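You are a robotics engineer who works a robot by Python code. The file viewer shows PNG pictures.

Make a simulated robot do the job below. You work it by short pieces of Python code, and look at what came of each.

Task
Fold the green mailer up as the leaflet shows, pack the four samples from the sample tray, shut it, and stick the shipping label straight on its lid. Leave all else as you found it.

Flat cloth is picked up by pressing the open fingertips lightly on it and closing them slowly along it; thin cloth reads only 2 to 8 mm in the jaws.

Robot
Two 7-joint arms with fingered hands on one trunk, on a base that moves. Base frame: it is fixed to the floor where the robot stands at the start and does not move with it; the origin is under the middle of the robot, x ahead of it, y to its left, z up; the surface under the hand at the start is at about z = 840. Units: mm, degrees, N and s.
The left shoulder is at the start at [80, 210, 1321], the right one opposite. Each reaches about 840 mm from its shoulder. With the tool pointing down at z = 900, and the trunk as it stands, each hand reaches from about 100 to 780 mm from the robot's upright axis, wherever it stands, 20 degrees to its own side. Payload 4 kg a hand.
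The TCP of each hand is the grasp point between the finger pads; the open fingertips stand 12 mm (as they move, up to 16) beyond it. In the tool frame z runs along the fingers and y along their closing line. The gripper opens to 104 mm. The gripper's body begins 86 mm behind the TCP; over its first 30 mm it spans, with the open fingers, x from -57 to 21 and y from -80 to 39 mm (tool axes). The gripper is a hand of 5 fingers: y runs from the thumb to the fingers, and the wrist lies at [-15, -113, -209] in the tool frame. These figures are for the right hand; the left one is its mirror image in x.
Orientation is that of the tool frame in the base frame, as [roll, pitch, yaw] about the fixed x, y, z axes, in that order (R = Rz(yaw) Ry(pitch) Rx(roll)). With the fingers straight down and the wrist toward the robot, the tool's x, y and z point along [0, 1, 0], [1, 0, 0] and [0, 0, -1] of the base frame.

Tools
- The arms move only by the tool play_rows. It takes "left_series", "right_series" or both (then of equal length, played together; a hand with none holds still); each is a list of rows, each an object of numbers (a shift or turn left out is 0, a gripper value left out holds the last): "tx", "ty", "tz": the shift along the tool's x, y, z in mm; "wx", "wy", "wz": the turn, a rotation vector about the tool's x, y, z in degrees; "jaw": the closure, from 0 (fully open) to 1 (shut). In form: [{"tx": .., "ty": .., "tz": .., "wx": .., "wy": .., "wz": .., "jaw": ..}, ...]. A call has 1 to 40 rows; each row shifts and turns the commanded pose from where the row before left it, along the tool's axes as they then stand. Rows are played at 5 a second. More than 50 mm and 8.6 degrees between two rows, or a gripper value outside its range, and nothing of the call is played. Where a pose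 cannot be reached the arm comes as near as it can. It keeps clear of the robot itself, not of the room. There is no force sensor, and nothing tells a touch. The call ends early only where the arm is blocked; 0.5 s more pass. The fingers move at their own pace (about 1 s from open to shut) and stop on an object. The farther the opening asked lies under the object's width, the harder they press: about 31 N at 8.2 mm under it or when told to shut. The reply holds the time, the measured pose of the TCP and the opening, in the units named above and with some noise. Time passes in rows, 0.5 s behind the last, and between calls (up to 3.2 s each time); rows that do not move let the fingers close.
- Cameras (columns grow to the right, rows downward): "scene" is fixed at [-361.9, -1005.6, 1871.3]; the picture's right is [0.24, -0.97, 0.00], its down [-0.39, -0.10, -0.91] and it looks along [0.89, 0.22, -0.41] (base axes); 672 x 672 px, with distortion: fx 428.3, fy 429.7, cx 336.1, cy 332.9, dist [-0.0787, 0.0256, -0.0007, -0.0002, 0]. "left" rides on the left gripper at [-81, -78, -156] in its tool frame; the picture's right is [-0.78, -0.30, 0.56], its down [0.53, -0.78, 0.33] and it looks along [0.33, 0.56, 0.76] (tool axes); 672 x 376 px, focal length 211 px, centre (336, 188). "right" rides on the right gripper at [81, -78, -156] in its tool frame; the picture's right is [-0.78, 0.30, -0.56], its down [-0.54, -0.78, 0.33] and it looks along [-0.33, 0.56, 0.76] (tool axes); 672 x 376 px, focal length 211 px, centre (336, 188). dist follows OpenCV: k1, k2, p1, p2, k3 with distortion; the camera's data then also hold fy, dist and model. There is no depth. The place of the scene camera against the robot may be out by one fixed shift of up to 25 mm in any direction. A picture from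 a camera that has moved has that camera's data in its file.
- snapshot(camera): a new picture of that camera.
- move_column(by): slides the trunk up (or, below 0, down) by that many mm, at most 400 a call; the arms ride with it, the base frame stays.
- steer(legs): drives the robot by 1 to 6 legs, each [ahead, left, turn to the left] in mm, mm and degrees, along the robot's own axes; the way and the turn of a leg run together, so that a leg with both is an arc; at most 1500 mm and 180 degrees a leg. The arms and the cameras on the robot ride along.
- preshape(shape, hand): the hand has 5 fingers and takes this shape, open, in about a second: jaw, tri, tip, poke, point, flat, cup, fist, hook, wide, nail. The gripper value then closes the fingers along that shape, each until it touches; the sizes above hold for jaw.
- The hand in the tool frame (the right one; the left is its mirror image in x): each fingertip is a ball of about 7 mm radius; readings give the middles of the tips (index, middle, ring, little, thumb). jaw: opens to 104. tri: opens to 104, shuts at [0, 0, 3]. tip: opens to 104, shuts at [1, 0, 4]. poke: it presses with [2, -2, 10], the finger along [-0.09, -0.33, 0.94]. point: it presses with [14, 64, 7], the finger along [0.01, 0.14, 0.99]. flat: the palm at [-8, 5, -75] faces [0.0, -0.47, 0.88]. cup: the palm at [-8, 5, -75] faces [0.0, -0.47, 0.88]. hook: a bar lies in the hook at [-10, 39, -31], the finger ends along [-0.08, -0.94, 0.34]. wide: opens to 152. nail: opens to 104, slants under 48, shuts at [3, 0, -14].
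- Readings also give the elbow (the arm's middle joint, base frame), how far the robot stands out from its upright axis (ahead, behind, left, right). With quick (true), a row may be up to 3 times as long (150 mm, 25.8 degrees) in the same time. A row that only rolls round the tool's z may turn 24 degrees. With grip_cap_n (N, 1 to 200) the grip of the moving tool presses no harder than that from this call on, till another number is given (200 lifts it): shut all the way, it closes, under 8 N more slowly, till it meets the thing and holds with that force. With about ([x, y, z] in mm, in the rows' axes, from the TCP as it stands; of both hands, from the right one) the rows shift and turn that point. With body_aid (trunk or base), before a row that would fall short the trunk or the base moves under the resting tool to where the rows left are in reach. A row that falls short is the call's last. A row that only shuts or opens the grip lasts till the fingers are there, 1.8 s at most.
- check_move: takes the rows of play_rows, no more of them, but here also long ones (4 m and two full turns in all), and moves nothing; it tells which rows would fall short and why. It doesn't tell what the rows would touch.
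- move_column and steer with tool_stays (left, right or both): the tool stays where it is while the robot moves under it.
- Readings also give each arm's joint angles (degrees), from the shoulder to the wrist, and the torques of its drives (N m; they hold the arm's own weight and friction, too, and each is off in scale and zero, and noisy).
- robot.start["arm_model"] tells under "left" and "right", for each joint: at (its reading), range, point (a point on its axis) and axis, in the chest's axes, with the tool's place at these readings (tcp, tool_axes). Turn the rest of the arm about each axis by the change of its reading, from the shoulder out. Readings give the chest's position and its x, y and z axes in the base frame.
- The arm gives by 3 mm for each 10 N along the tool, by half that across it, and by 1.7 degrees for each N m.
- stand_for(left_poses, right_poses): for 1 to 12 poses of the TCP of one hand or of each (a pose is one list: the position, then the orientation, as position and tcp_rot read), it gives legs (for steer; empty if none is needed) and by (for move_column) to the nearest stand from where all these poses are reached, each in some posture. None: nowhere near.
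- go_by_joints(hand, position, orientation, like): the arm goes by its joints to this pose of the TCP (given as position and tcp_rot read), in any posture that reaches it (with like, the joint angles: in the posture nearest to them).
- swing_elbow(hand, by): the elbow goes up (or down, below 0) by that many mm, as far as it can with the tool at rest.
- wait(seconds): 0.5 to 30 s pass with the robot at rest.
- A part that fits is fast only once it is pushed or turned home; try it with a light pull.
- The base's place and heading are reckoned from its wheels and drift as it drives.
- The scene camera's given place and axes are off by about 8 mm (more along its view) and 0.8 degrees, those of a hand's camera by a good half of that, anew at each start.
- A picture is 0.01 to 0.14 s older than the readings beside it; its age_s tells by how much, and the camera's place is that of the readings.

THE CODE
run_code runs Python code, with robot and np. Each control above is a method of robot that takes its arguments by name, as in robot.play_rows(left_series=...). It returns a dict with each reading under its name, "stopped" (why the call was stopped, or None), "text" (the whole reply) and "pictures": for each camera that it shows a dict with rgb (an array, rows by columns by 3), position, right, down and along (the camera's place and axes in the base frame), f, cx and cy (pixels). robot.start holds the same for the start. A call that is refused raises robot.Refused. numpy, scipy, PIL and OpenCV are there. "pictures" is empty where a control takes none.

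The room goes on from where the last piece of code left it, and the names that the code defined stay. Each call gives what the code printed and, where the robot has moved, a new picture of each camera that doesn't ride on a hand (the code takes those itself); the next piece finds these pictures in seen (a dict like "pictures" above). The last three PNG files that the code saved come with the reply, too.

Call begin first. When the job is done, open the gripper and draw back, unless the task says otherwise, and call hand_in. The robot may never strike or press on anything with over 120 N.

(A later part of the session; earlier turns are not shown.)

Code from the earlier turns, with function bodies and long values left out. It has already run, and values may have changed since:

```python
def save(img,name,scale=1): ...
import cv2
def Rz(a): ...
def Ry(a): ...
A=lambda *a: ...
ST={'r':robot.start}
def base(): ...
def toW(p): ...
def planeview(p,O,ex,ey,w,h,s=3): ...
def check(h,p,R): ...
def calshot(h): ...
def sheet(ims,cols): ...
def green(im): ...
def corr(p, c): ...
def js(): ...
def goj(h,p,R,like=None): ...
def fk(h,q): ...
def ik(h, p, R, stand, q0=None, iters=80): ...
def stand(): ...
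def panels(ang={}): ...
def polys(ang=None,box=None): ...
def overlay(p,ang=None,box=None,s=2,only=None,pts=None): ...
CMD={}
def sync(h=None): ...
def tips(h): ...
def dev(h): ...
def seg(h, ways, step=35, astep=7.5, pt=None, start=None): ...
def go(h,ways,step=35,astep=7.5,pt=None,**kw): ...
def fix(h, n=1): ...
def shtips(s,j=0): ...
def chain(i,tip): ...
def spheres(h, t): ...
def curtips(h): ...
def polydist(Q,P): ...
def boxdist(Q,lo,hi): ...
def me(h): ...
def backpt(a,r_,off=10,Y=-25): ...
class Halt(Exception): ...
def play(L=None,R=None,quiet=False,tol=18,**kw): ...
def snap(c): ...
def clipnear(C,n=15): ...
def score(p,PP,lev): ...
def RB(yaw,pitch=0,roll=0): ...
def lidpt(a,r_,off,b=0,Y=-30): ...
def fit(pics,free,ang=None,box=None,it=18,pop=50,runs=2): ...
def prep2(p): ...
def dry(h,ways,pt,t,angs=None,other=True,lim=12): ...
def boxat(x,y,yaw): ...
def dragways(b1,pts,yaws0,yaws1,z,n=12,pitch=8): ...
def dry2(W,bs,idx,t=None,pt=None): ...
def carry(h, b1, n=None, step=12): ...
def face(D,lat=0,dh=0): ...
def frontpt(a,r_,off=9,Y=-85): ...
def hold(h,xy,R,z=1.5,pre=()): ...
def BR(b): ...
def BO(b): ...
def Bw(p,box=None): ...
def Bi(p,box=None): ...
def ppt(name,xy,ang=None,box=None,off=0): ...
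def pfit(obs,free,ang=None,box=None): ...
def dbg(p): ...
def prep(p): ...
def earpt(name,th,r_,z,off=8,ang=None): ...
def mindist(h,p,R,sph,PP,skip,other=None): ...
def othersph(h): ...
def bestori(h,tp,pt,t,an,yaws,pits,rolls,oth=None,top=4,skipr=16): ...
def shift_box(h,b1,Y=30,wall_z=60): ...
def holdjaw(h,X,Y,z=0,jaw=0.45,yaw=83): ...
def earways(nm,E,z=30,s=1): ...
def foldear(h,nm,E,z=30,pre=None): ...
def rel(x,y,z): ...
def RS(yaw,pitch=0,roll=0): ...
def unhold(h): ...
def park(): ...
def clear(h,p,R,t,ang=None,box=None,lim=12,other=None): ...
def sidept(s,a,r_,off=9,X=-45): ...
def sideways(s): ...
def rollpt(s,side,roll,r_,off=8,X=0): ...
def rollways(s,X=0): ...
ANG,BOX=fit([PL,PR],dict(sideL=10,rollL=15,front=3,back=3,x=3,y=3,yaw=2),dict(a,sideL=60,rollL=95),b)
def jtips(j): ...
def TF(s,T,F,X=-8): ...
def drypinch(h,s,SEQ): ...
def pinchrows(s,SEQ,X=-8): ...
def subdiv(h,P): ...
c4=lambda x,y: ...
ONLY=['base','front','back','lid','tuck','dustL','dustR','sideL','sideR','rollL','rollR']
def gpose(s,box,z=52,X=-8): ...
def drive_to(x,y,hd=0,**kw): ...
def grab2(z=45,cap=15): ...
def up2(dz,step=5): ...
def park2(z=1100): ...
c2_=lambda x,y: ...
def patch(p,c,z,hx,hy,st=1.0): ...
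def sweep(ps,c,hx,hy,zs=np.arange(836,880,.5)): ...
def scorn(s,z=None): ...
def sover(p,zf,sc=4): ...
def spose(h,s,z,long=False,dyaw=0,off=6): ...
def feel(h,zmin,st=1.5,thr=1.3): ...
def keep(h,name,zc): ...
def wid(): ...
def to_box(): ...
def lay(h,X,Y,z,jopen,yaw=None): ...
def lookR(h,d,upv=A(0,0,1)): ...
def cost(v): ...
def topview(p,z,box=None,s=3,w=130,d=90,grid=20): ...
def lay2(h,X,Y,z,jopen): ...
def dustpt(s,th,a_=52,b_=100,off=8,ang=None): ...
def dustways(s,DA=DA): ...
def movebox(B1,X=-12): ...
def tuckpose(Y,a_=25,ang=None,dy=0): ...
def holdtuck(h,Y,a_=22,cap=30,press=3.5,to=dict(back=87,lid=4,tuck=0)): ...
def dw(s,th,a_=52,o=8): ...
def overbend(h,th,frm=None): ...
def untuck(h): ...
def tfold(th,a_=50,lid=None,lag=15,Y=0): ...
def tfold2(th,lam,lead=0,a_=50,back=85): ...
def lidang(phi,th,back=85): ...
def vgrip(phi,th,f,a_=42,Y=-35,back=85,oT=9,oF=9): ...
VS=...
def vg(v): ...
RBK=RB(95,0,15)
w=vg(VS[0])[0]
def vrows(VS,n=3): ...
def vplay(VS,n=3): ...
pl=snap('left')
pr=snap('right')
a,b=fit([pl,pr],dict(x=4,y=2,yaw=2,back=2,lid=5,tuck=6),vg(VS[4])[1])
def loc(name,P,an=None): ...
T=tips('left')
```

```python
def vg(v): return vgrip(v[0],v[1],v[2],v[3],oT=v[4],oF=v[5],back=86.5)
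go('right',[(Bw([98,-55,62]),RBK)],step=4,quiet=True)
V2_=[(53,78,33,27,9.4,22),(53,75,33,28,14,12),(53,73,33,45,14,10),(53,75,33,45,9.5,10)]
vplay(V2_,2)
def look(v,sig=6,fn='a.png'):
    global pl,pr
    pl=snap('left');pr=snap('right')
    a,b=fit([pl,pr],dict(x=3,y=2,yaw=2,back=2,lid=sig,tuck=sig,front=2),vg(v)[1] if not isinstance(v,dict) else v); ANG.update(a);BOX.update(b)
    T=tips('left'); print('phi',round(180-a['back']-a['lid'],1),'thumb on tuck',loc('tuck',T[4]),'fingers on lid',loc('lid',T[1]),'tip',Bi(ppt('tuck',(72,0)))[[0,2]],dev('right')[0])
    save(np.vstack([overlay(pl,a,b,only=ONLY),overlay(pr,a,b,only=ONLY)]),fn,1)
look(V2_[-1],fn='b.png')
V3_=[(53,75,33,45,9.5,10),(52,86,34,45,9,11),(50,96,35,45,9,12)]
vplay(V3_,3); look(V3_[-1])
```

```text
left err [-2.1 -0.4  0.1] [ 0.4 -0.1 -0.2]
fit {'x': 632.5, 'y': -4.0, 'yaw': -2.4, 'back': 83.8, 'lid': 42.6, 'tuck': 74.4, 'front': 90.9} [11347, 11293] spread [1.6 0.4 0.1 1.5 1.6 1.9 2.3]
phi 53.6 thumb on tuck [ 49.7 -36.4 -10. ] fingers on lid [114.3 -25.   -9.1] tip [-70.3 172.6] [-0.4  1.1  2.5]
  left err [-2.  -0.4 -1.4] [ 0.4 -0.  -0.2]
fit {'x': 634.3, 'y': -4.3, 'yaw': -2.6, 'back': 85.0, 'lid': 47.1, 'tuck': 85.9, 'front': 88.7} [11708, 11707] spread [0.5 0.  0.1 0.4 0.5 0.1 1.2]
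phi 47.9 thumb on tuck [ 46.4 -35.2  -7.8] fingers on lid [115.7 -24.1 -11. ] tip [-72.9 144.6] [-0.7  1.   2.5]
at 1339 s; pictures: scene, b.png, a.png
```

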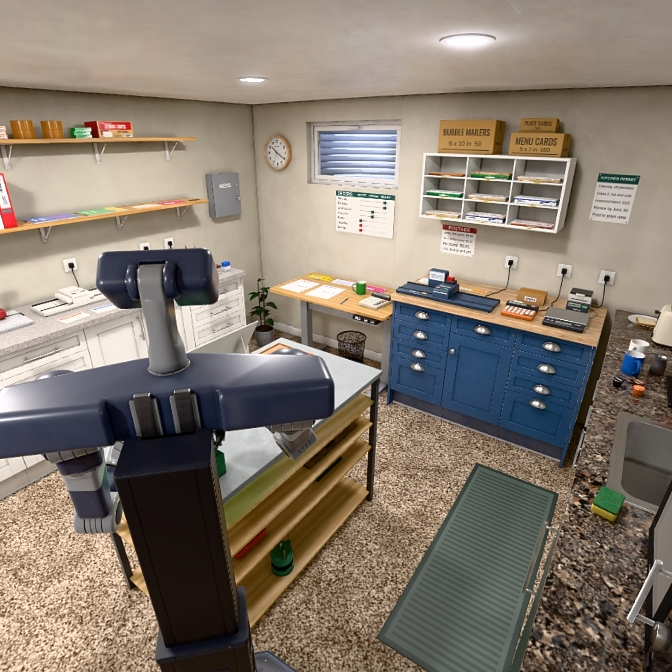

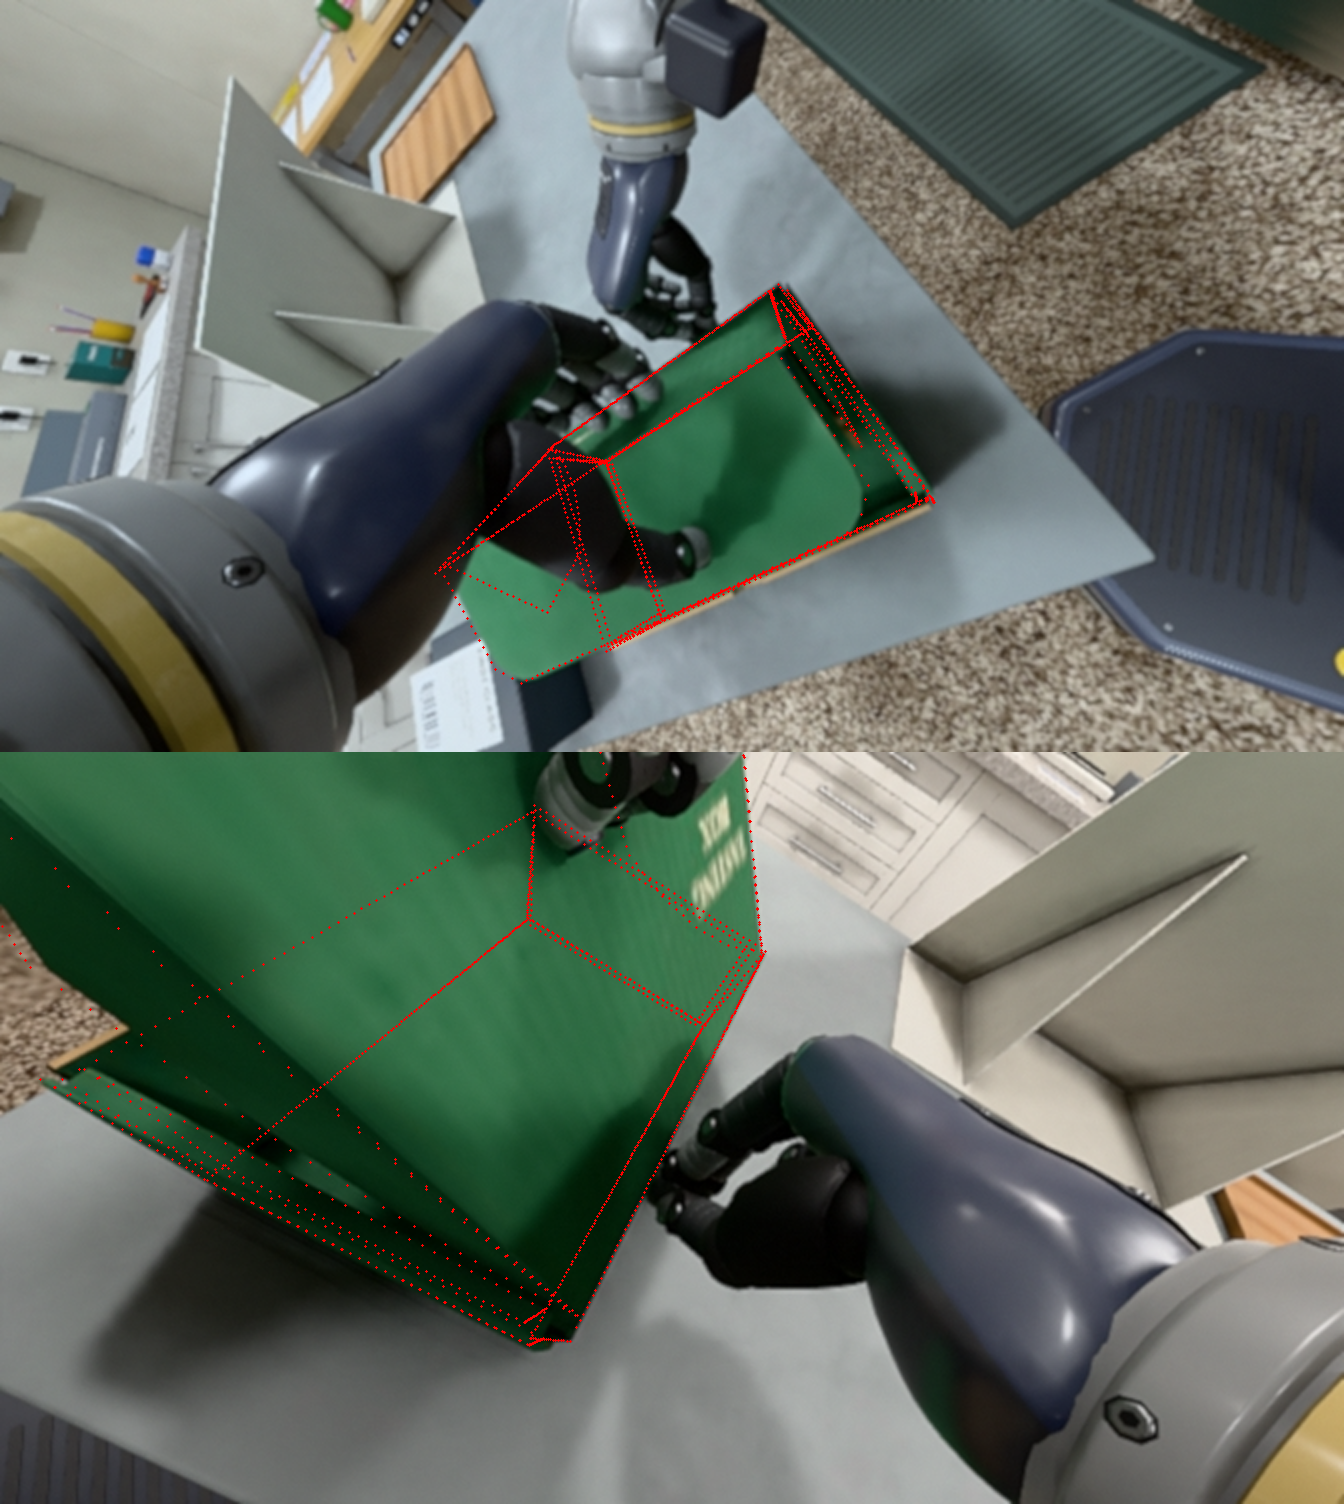

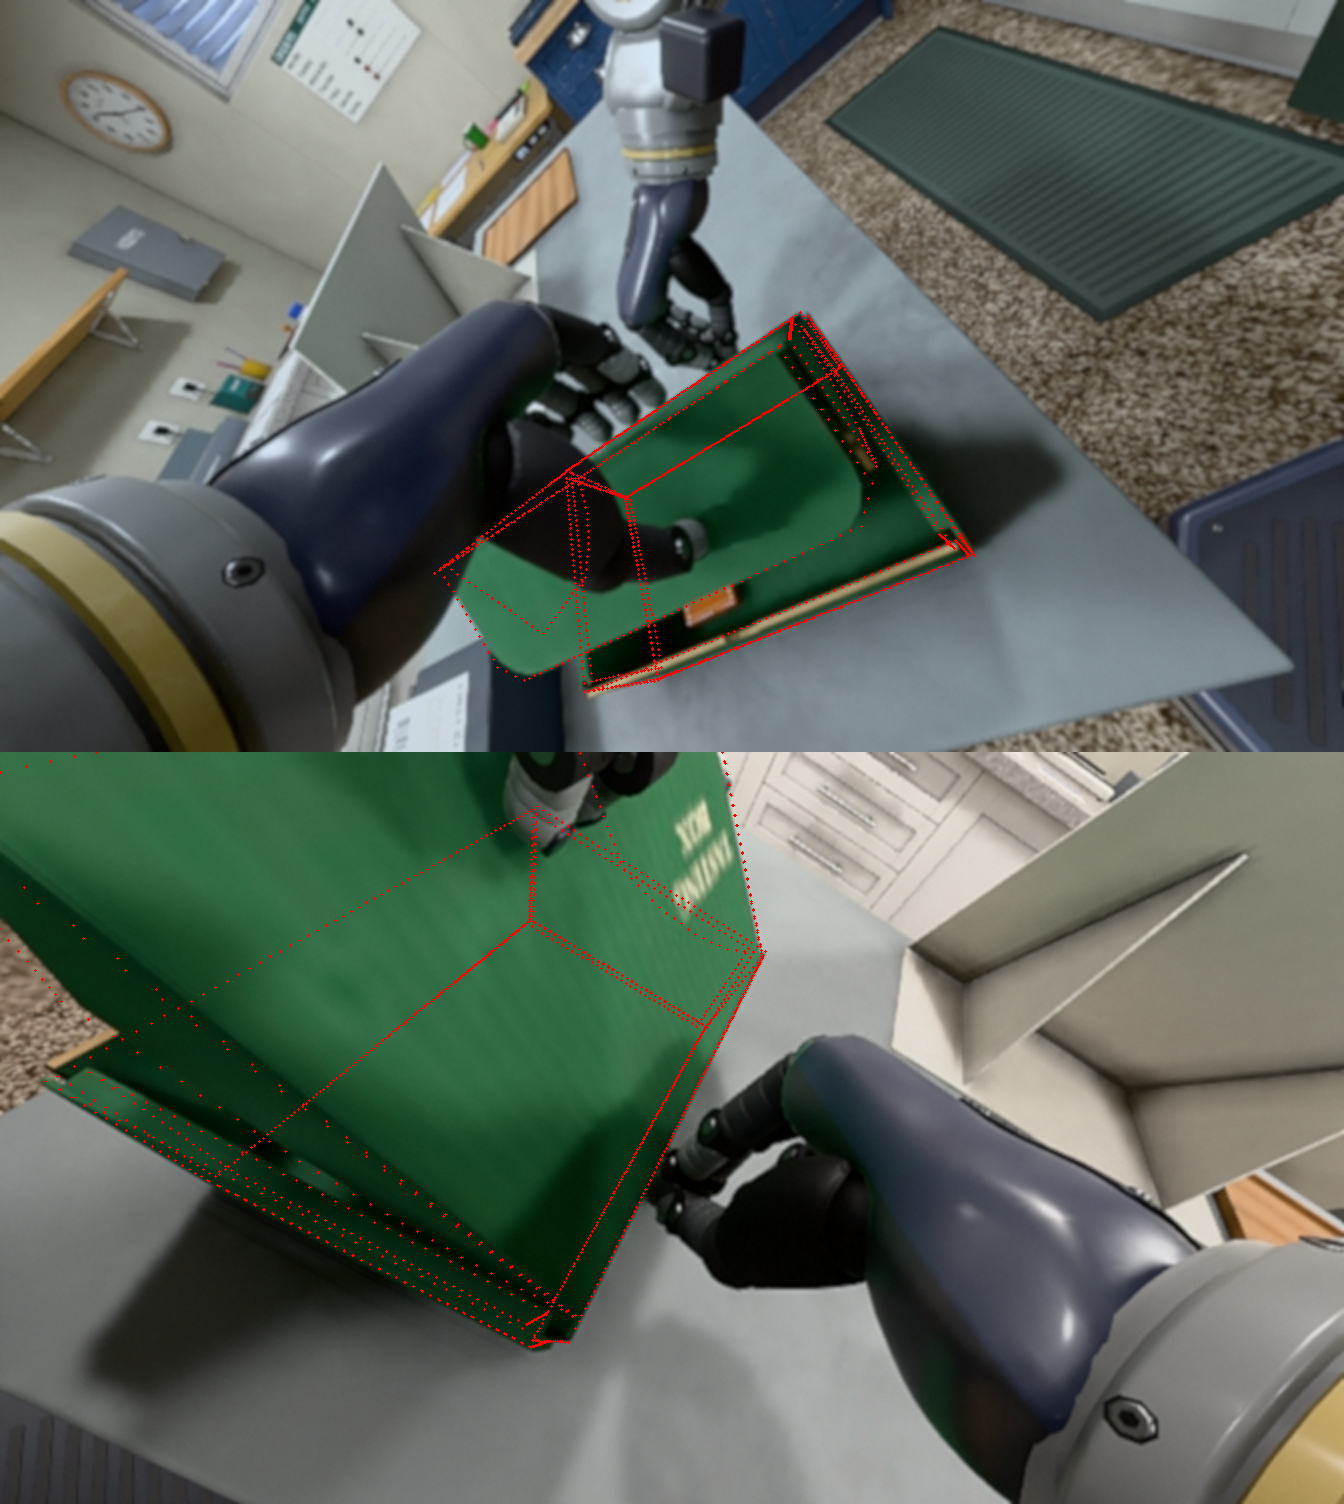

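```python
def vg(v): return vgrip(v[0],v[1],v[2],v[3],oT=v[4],oF=v[5],back=85)
V4_=[(48,87,33,46,8,11),(44,96,34,46,8,11),(36,103,35,46,8,11)]
vplay(V4_,4); look(V4_[-1])
```

```text
left err [-1.6 -0.7 -0. ] [0.2 0.1 0.1]
fit {'x': 637.7, 'y': -5.3, 'yaw': -2.7, 'back': 86.8, 'lid': 59.7, 'tuck': 93.1, 'front': 87.9} [11906, 11884] spread [0.2 0.1 0.  0.1 0.1 0.3 1.2]
phi 33.5 thumb on tuck [ 43.6 -35.1  -7. ] fingers on lid [114.6 -24.  -15.2] tip [-79.3  98.7] [-0.5  1.1  2.5]
at 1341 s; pictures: scene, a.png
```

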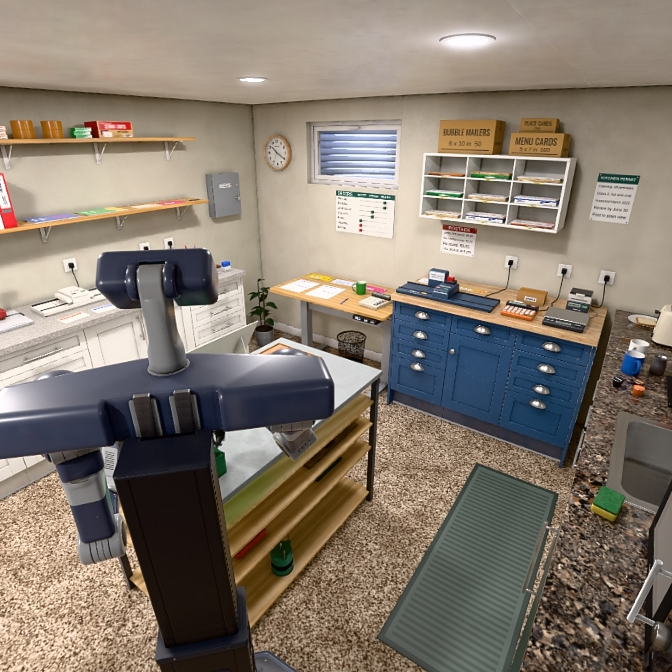

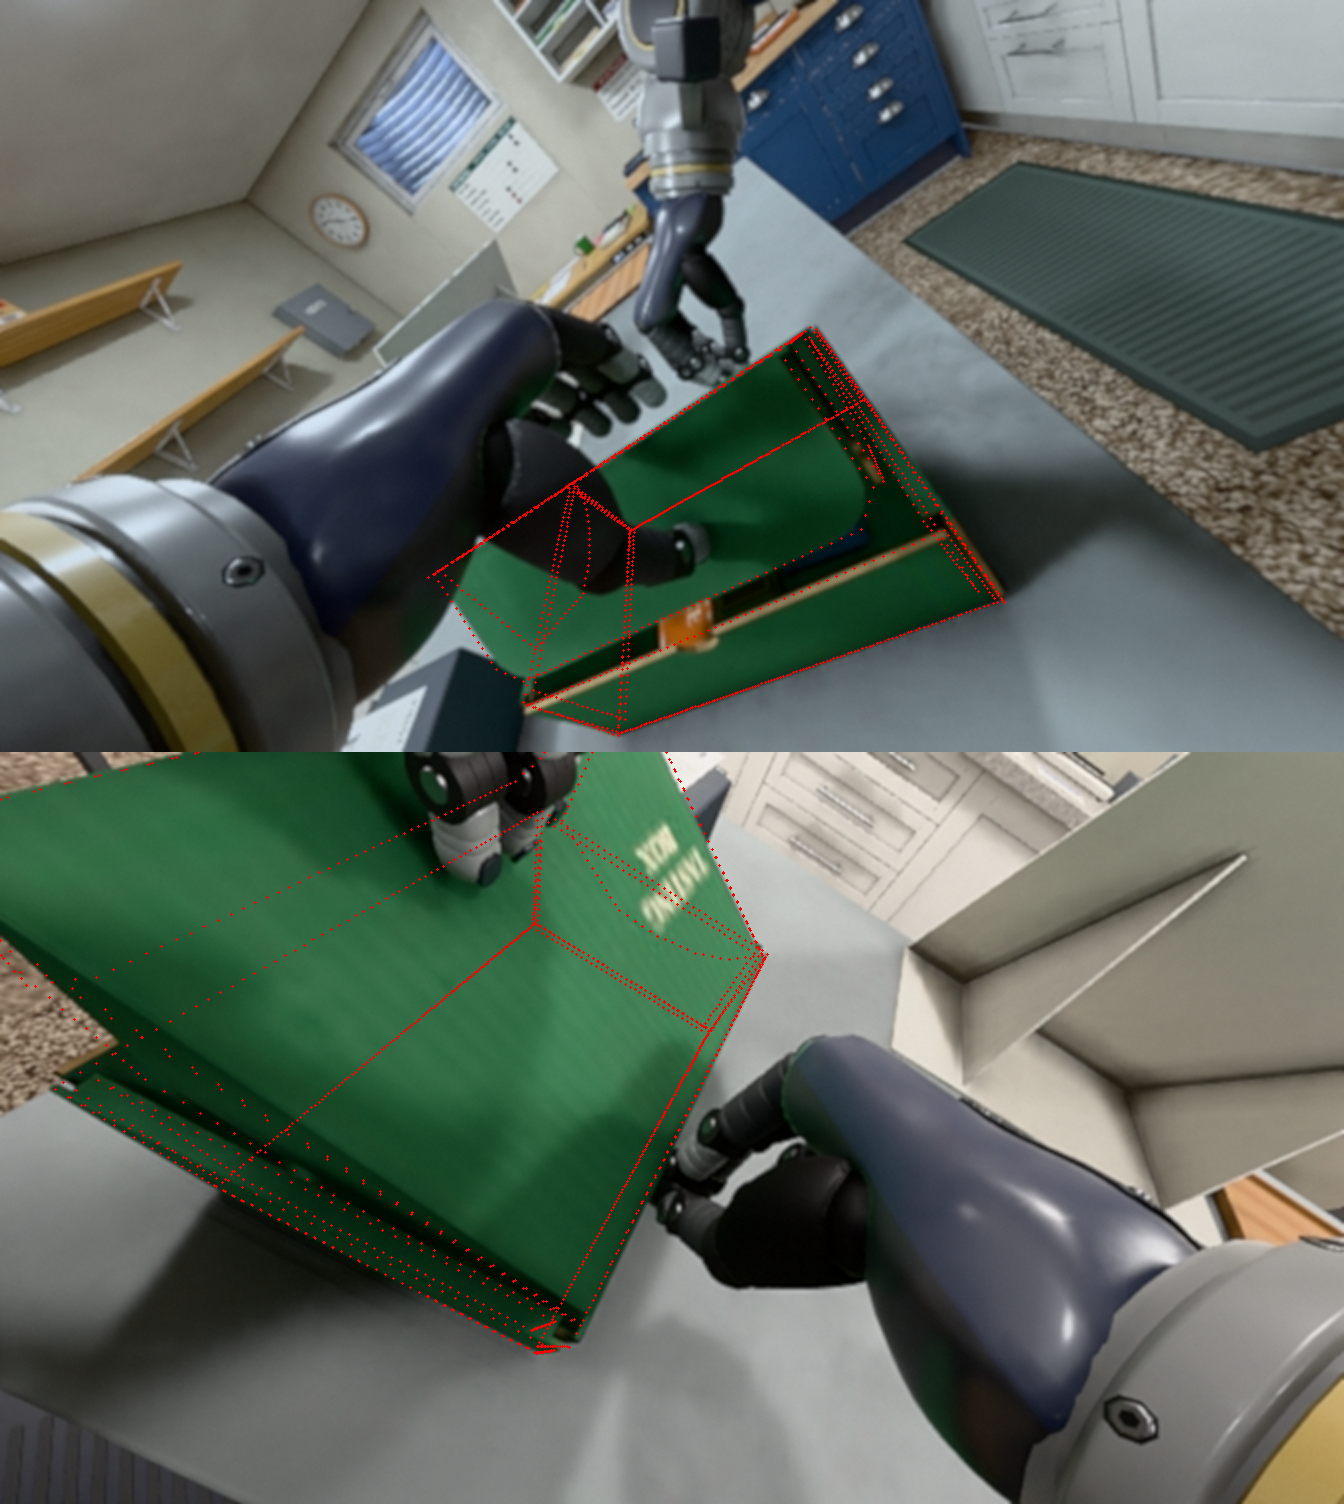

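```python
def nudge(h,d,step=2.5,dR=None):
    go(h,[(CMD[h][0]+Rz(BOX['yaw'])@A(*d),CMD[h][1] if dR is None else dR@CMD[h][1])],step=step)
nudge('left',(8,0,-2.5)); look(dict(ANG,tuck=102),4)
```

```text
left err [-2.1  0.2 -1. ] [0.2 0.1 0.1]
fit {'x': 637.5, 'y': -5.1, 'yaw': -2.8, 'back': 85.8, 'lid': 60.3, 'tuck': 104.7, 'front': 87.9} [11709, 11709] spread [0.  0.1 0.2 0.  0.2 1.  0.1]
phi 33.9 thumb on tuck [ 43.8 -34.8  -6.2] fingers on lid [107.5 -23.2 -15.2] tip [-64.7  93.6] [-0.2  1.   2.6]
at 1343 s; pictures: scene, a.png
```

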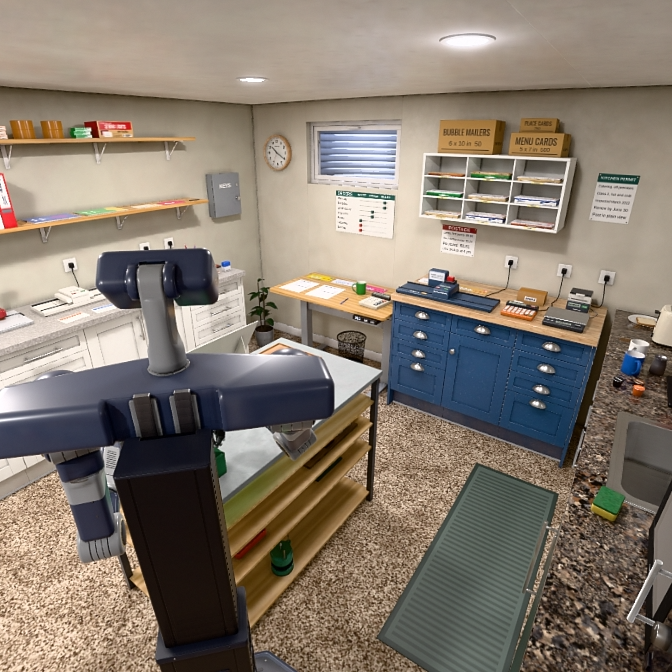

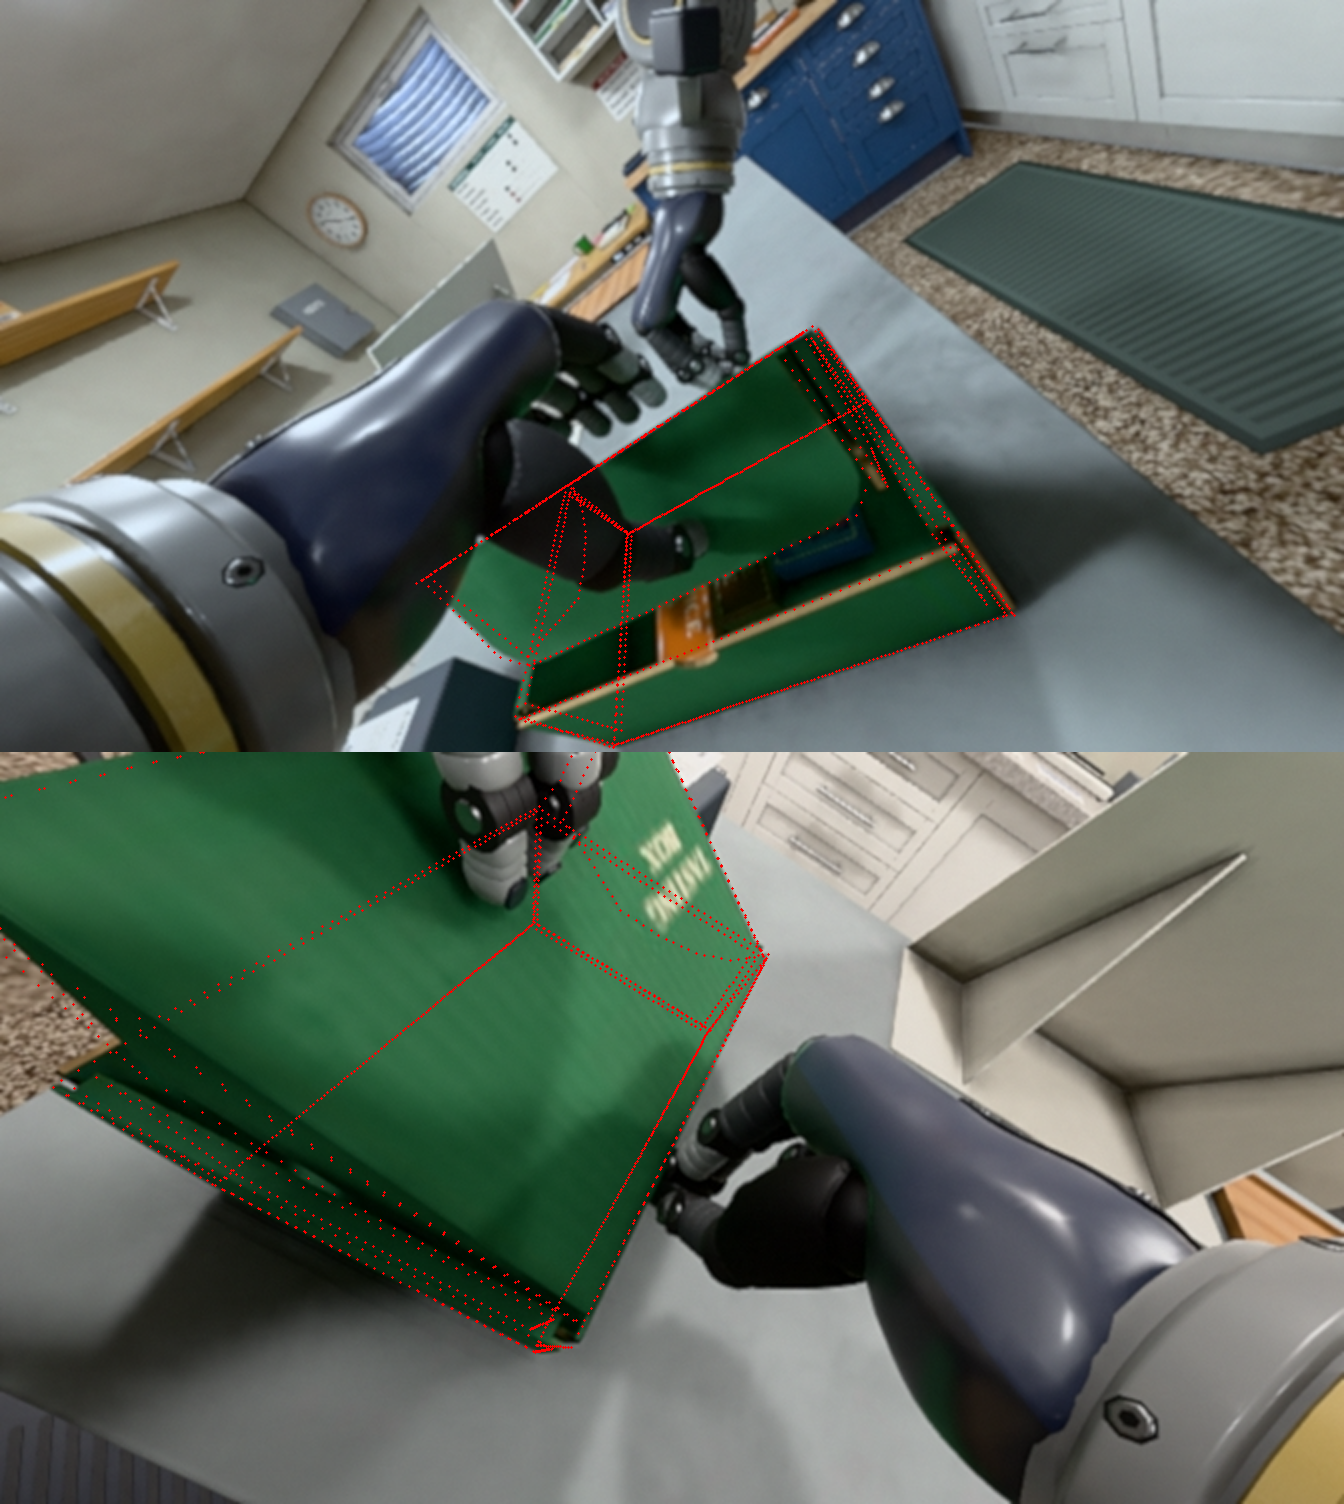

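```python
Hh=Bi(ppt('lid',(0,0))); T0=Bi(tips('left')[4]); p0,R0=CMD['left']; ways=[]
for k in range(1,8):
    T1=Hh+Ry(-1.5*k)@(T0-Hh); ways.append((p0+Rz(BOX['yaw'])@(T1-T0),R0))
print(T0,T1)
go('left',ways,step=5); look(dict(ANG,lid=ANG['lid']+10.5),4); print(Bi(tips('left')))
```

```text
[-61.3 -34.8 122.3] [-66.8 -34.8  95.4]
  left err [-2.1 -0.2 -2.1] [0.2 0.1 0.1]
fit {'x': 637.7, 'y': -4.4, 'yaw': -2.5, 'back': 86.5, 'lid': 70.3, 'tuck': 99.7, 'front': 88.0} [10761, 10751] spread [0.2 0.1 0.1 0.3 0.3 0.9 0.1]
phi 23.3 thumb on tuck [ 45.6 -35.   -2.2] fingers on lid [ 96.3 -24.3  -7. ] tip [-72.   67.6] [-0.1  1.   2.5]
[[ -4.2 -40.6 122.3]
 [ -4.3 -24.3 123.3]
 [ -4.9  -6.4 126.2]
 [ -8.1   6.7 138.5]
 [-67.9 -35.   93.8]]
at 1344 s; pictures: scene, a.png
```

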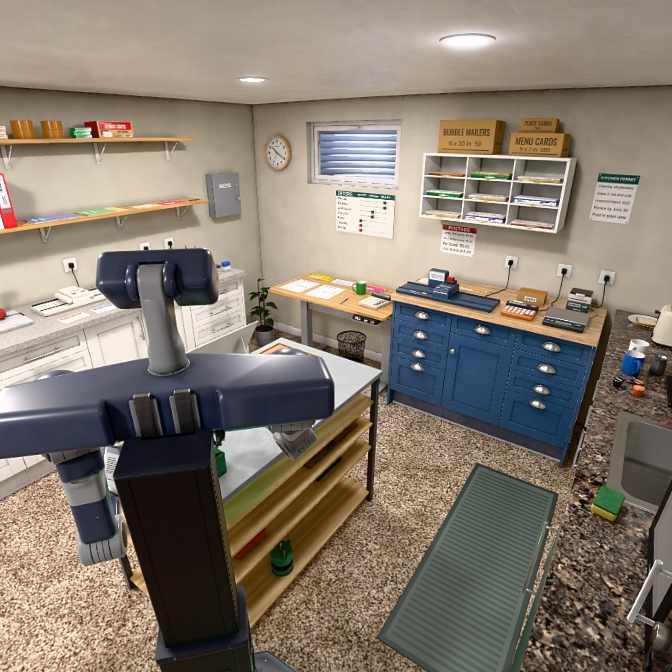

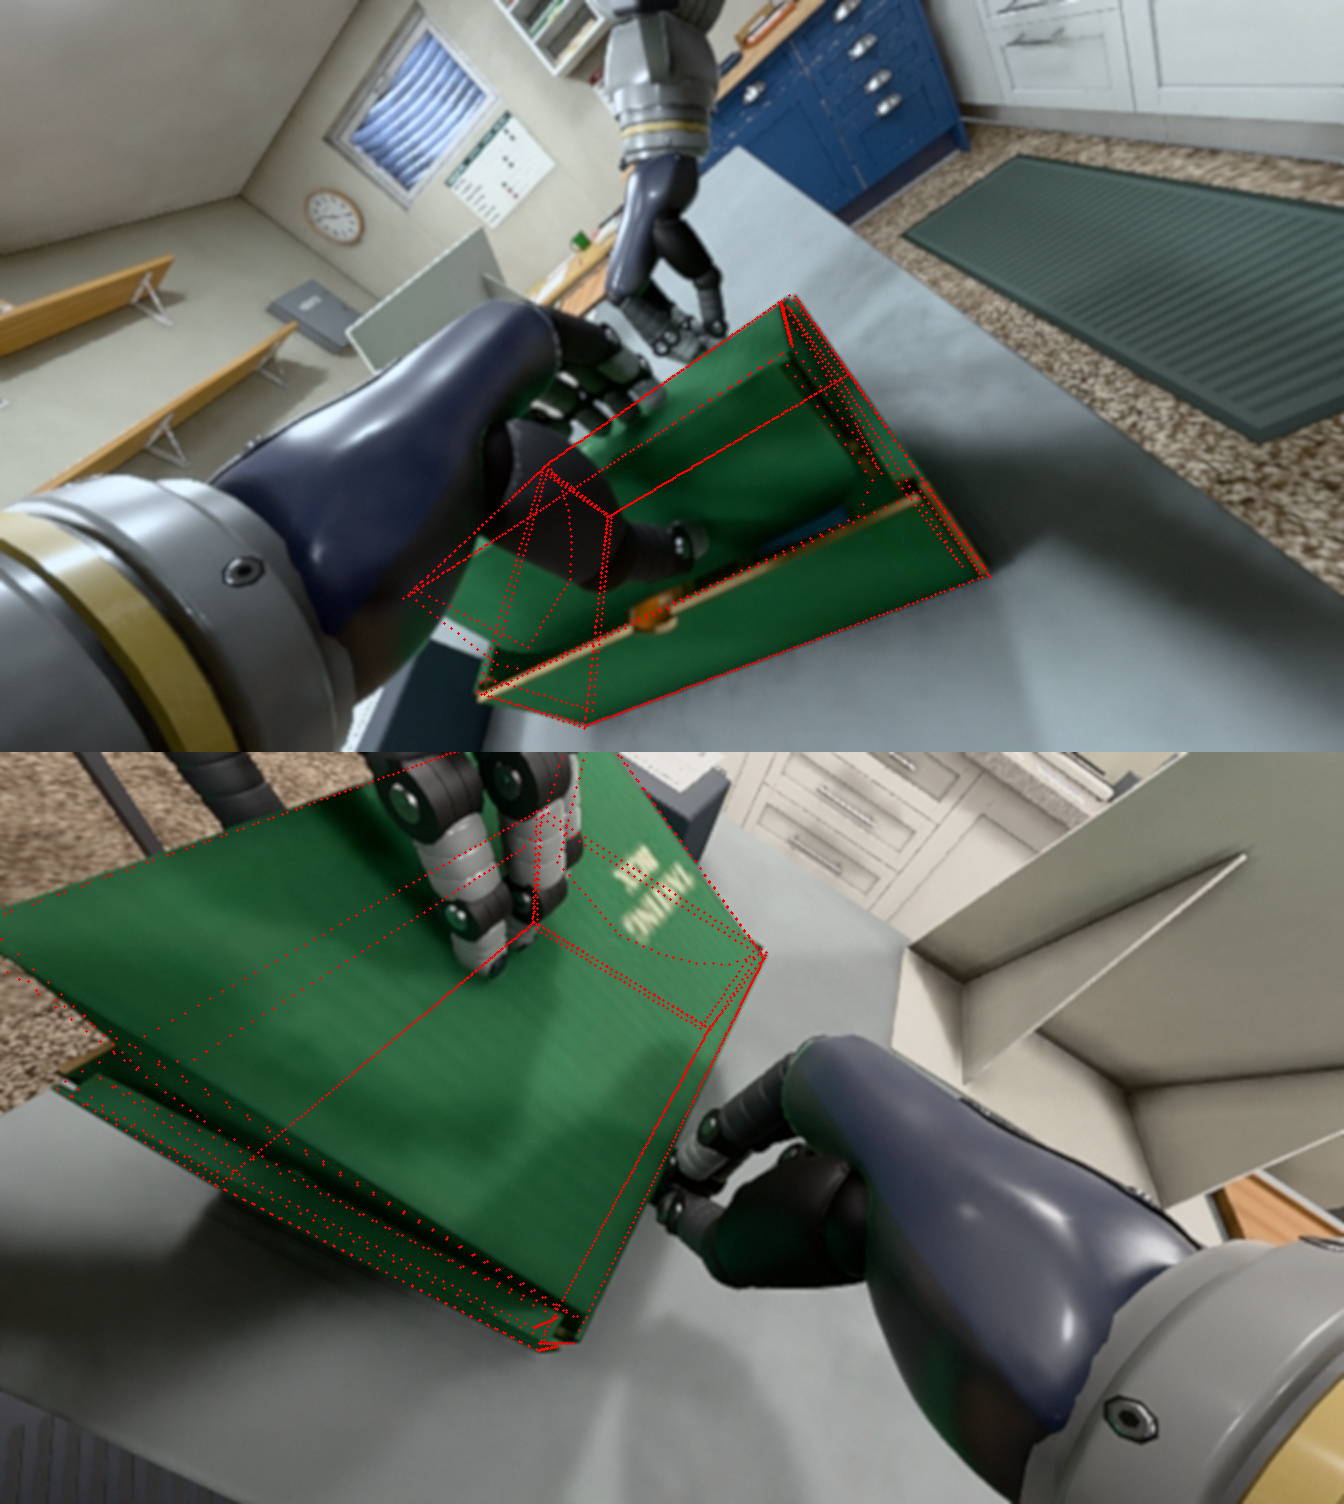

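```python
nudge('left',(-1,0,-5))
j0=vplay.j; FP=lambda j:A(11,59.4-53*j,3.8)
pF=CMD['left'][0]+CMD['left'][1]@FP(j0); pit0=-np.degrees(np.arcsin((Rz(-BOX['yaw'])@CMD['left'][1])[0,2])); print(Bi(pF),pit0,j0)
ways=[]
for k,(dp,dj) in enumerate([(2,0.04),(5,0.08),(10,0.12),(16,0.16),(22,0.16),(28,0.16),(34,0.16)]):
    R=RB(0,pit0+dp); j=j0-dj; ways.append((pF-A(0,0,0.5*k)-R@FP(j),R,j))
go('left',ways,step=6,astep=4); JN=j0-0.16
look(dict(ANG,lid=ANG['lid']+3,tuck=95),4,'b.png')
Hh=Bi(ppt('lid',(0,0))); F0=Bi(CMD['left'][0]+CMD['left'][1]@FP(JN)); R=CMD['left'][1]
phi0=180-ANG['back']-ANG['lid']
go('left',[(Bw(Hh+Ry(-d)@(F0-Hh)),R) for d in np.linspace(0,phi0-8,7)[1:]],pt=FP(JN),step=4)
look(dict(ANG,lid=180-8-ANG['back'],tuck=92),4)
```

```text
left err [-2.2  0.2 -0.4] [ 0.2 -0.1 -0.1]
[ -2.9 -24.  120.1] -24.615338894196864 0.4771066428206912
  left err [-0.3  0.2  0. ] [ 0.5 -0.2  0. ]
fit {'x': 638.2, 'y': -4.4, 'yaw': -2.5, 'back': 87.7, 'lid': 73.4, 'tuck': 94.1, 'front': 86.3} [9512, 9504] spread [0.2 0.  0.1 0.3 0.2 0.  0.3]
phi 18.9 thumb on tuck [  2.1 -35.  -27.8] fingers on lid [ 92.4 -24.3  -9.4] tip [-79.2  57.5] [-0.3  0.8  2.5]
  left err [ 0.   0.5 -0.9] [ 0.5 -0.3  0. ]
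fit {'x': 642.1, 'y': -4.4, 'yaw': -2.2, 'back': 90.1, 'lid': 81.8, 'tuck': 92.0, 'front': 84.0} [8779, 8734] spread [0.2 0.1 0.1 0.2 0.2 5.2 0.3]
phi 8.0 thumb on tuck [-11.9 -34.3 -28.6] fingers on lid [ 92.2 -24.3  -7.3] tip [-78.3  28.2] [-0.4  0.9  2.4]
at 1350 s; pictures: scene, b.png, a.png
```

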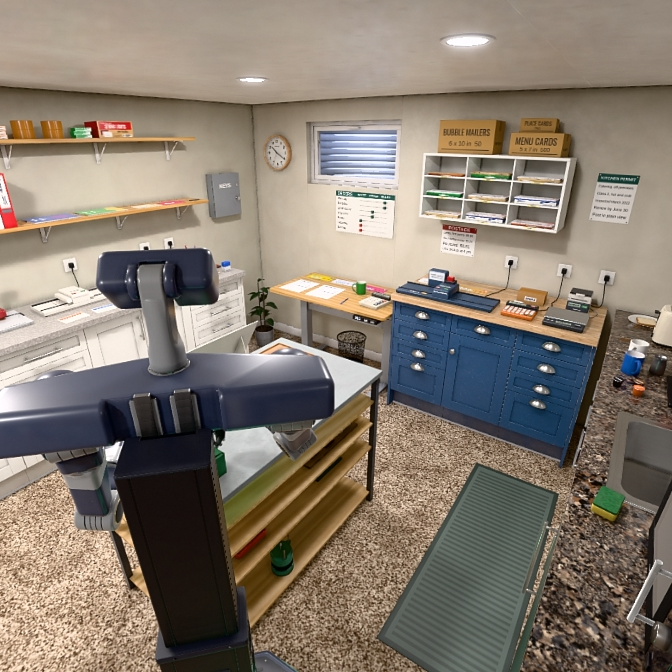

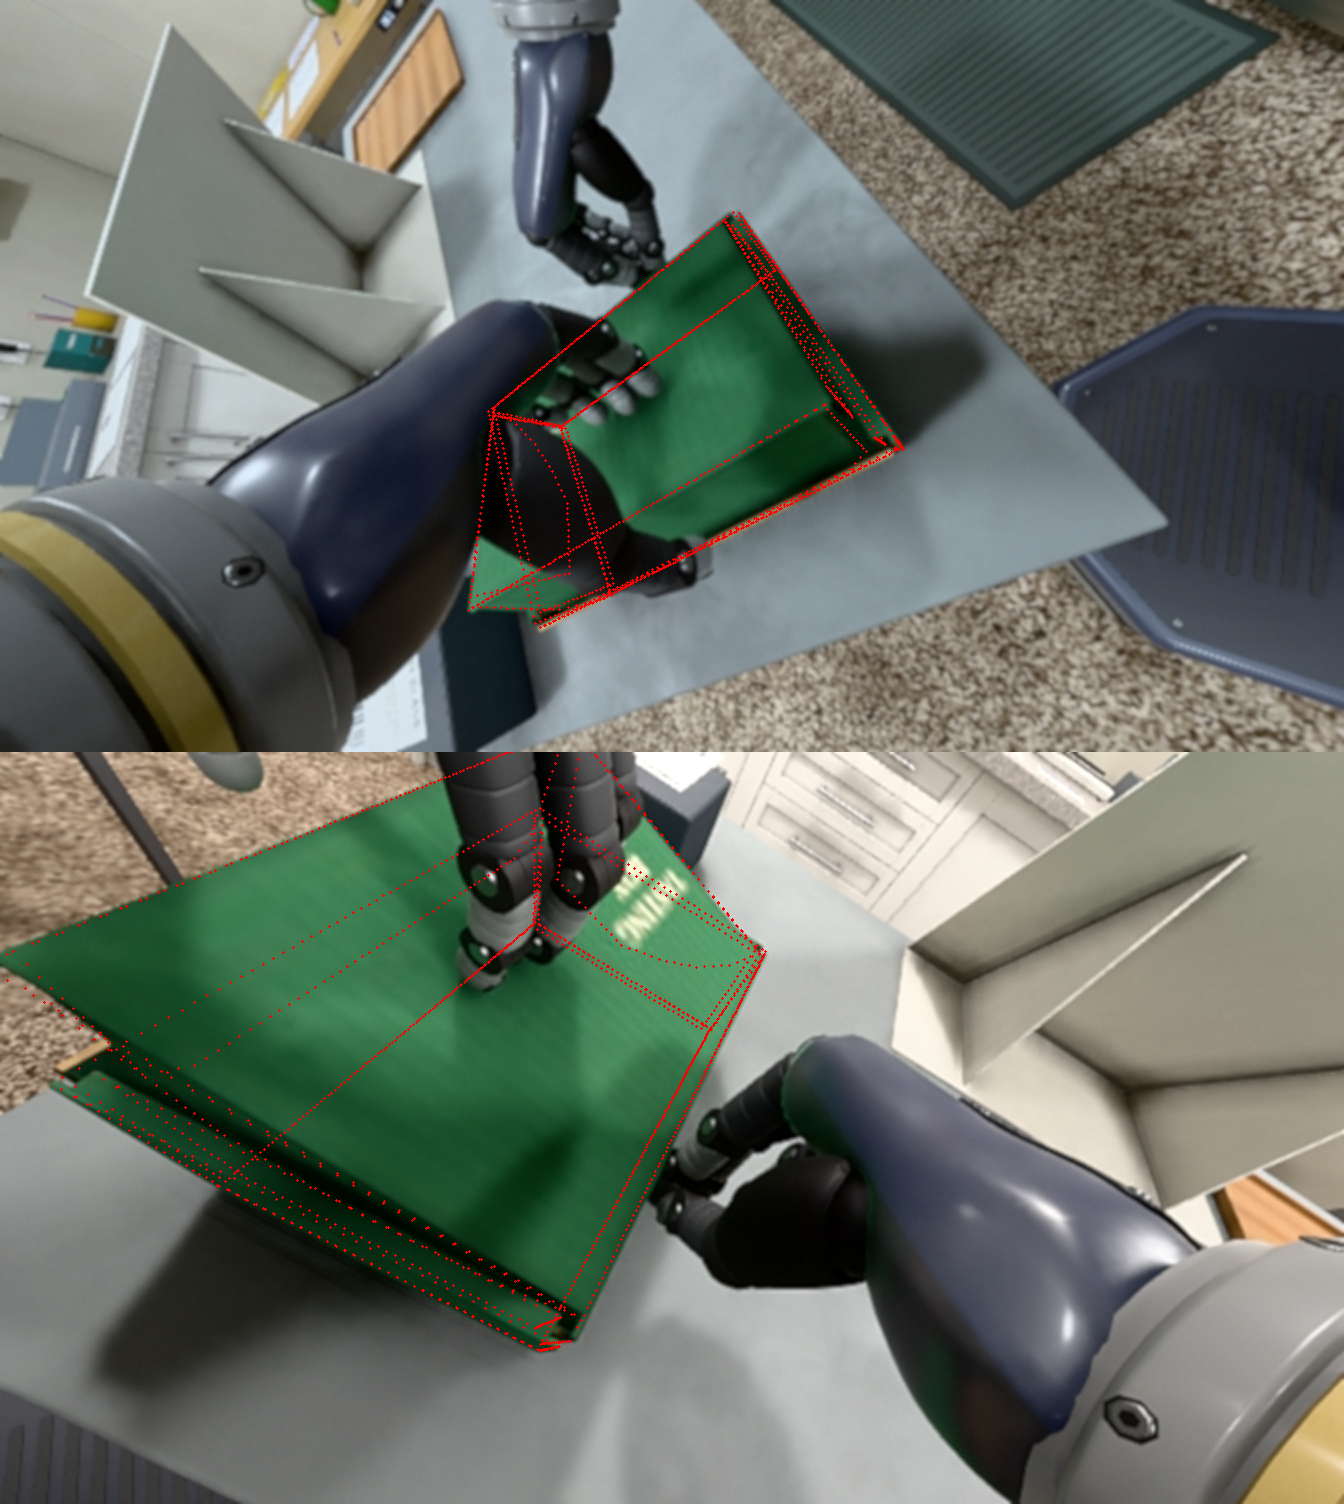

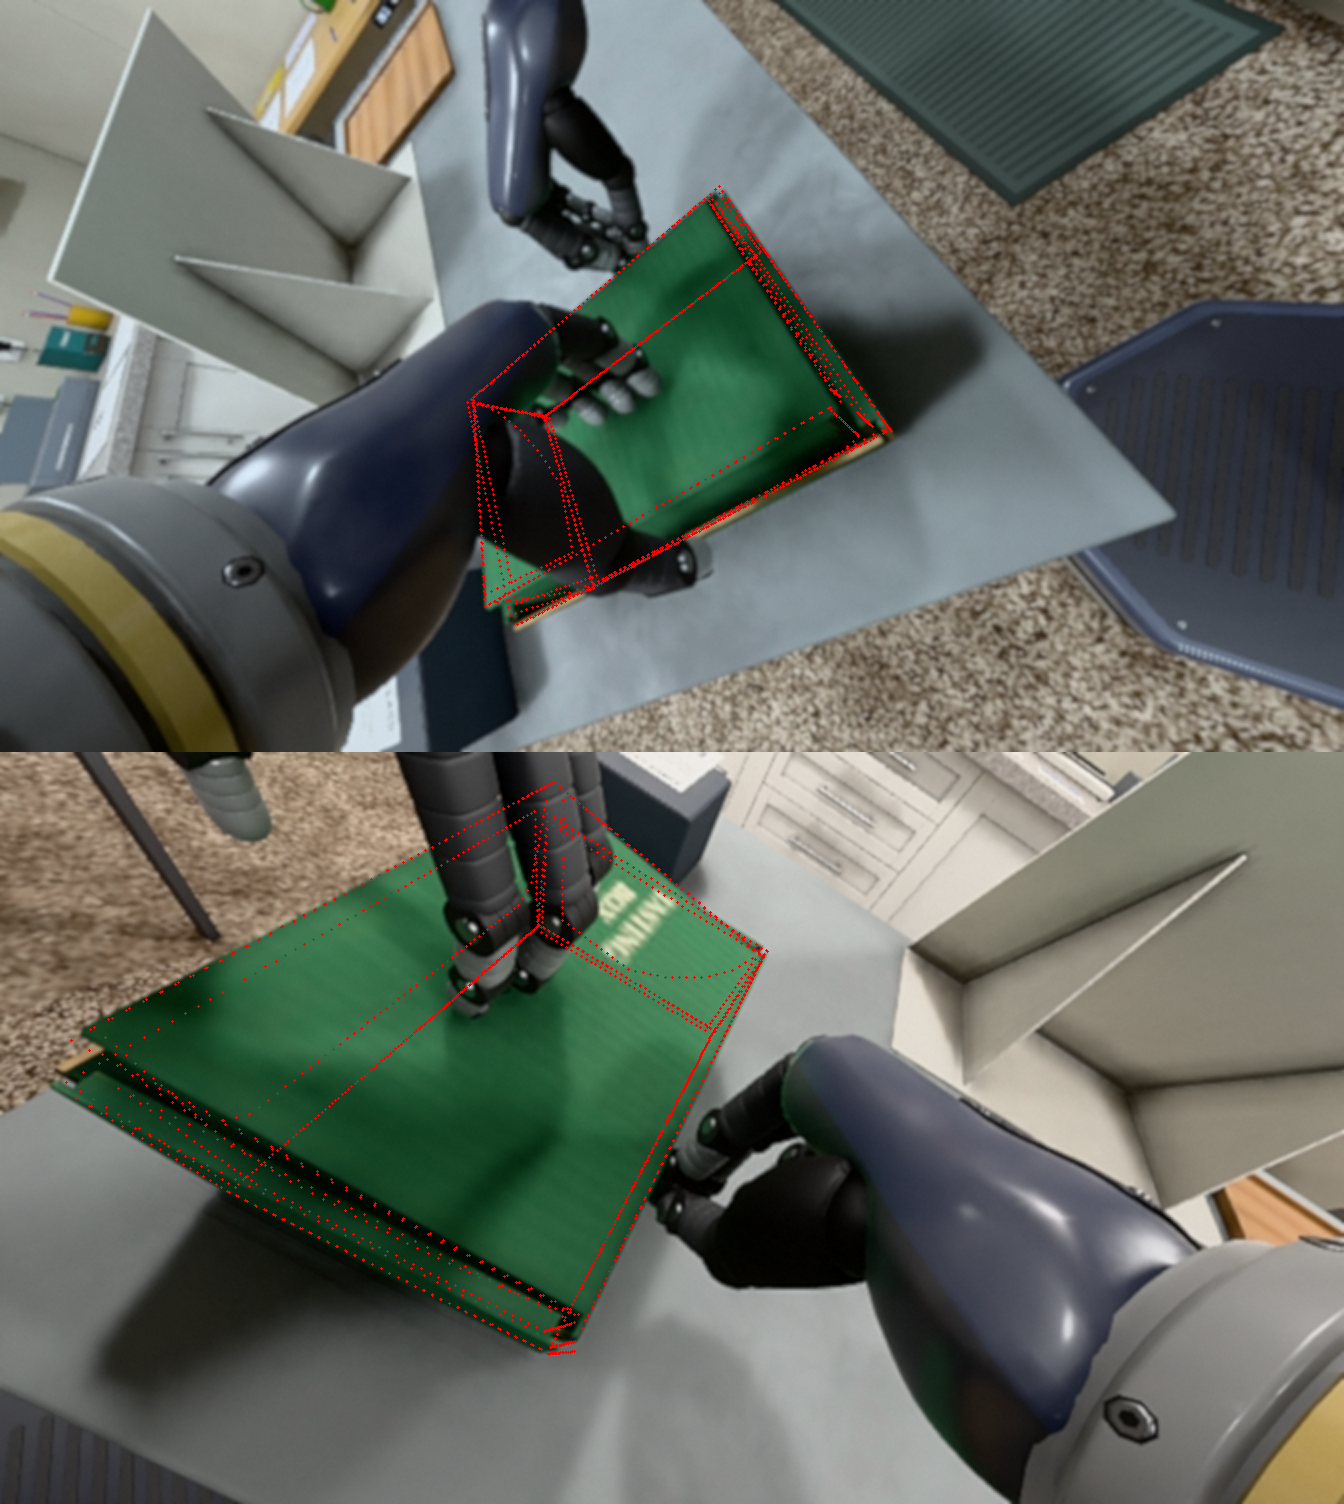

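```python
d0=dev('left')[0][2]; t0=np.array(ST['r']['left_joint torques'])
nudge('left',(-1,0,-8))
for k in range(7):
    go('left',[(CMD['left'][0]-A(0,0,2),None)],quiet=True); d=dev('left')[0][2]-d0
    print(Bi(tips('left')[1]),round(d,1),np.array(ST['r']['left_joint torques'])-t0)
    if d>2.8: break
look(dict(ANG,lid=180-ANG['back'],tuck=90),3)
```

```text
left err [-1.3  0.2 -0.5] [ 0.4 -0.3  0. ]
[-13.8 -24.5  89.8] 0.2 [-0.3  0.2 -0.   0.3 -0.2 -0.2  0. ]
[-15.9 -22.1  88.1] 0.0 [-0.8  0.9 -0.2  0.3  0.1 -0.1  0.1]
[-15.1 -23.5  86.9] 0.8 [-0.3 -0.1 -0.1  0.7 -0.  -0.2  0. ]
[-14.6 -23.3  85.5] 1.3 [-0.1 -0.7 -0.1 -0.3 -0.2 -0.2 -0. ]
[-13.5 -23.6  85.6] 3.1 [-0.  -1.5 -0.2 -1.4 -0.5 -0.4 -0.1]
fit {'x': 645.2, 'y': -5.4, 'yaw': -2.7, 'back': 91.2, 'lid': 89.9, 'tuck': 87.2, 'front': 82.0} [8850, 8788] spread [0.2 0.  0.1 0.4 0.3 6.3 0. ]
phi -1.1 thumb on tuck [-22.6 -34.9 -27.9] fingers on lid [ 91.1 -22.9  -8.4] tip [-75.7   4.1] [-0.5  0.5  2.6]
at 1354 s; pictures: scene, a.png
```

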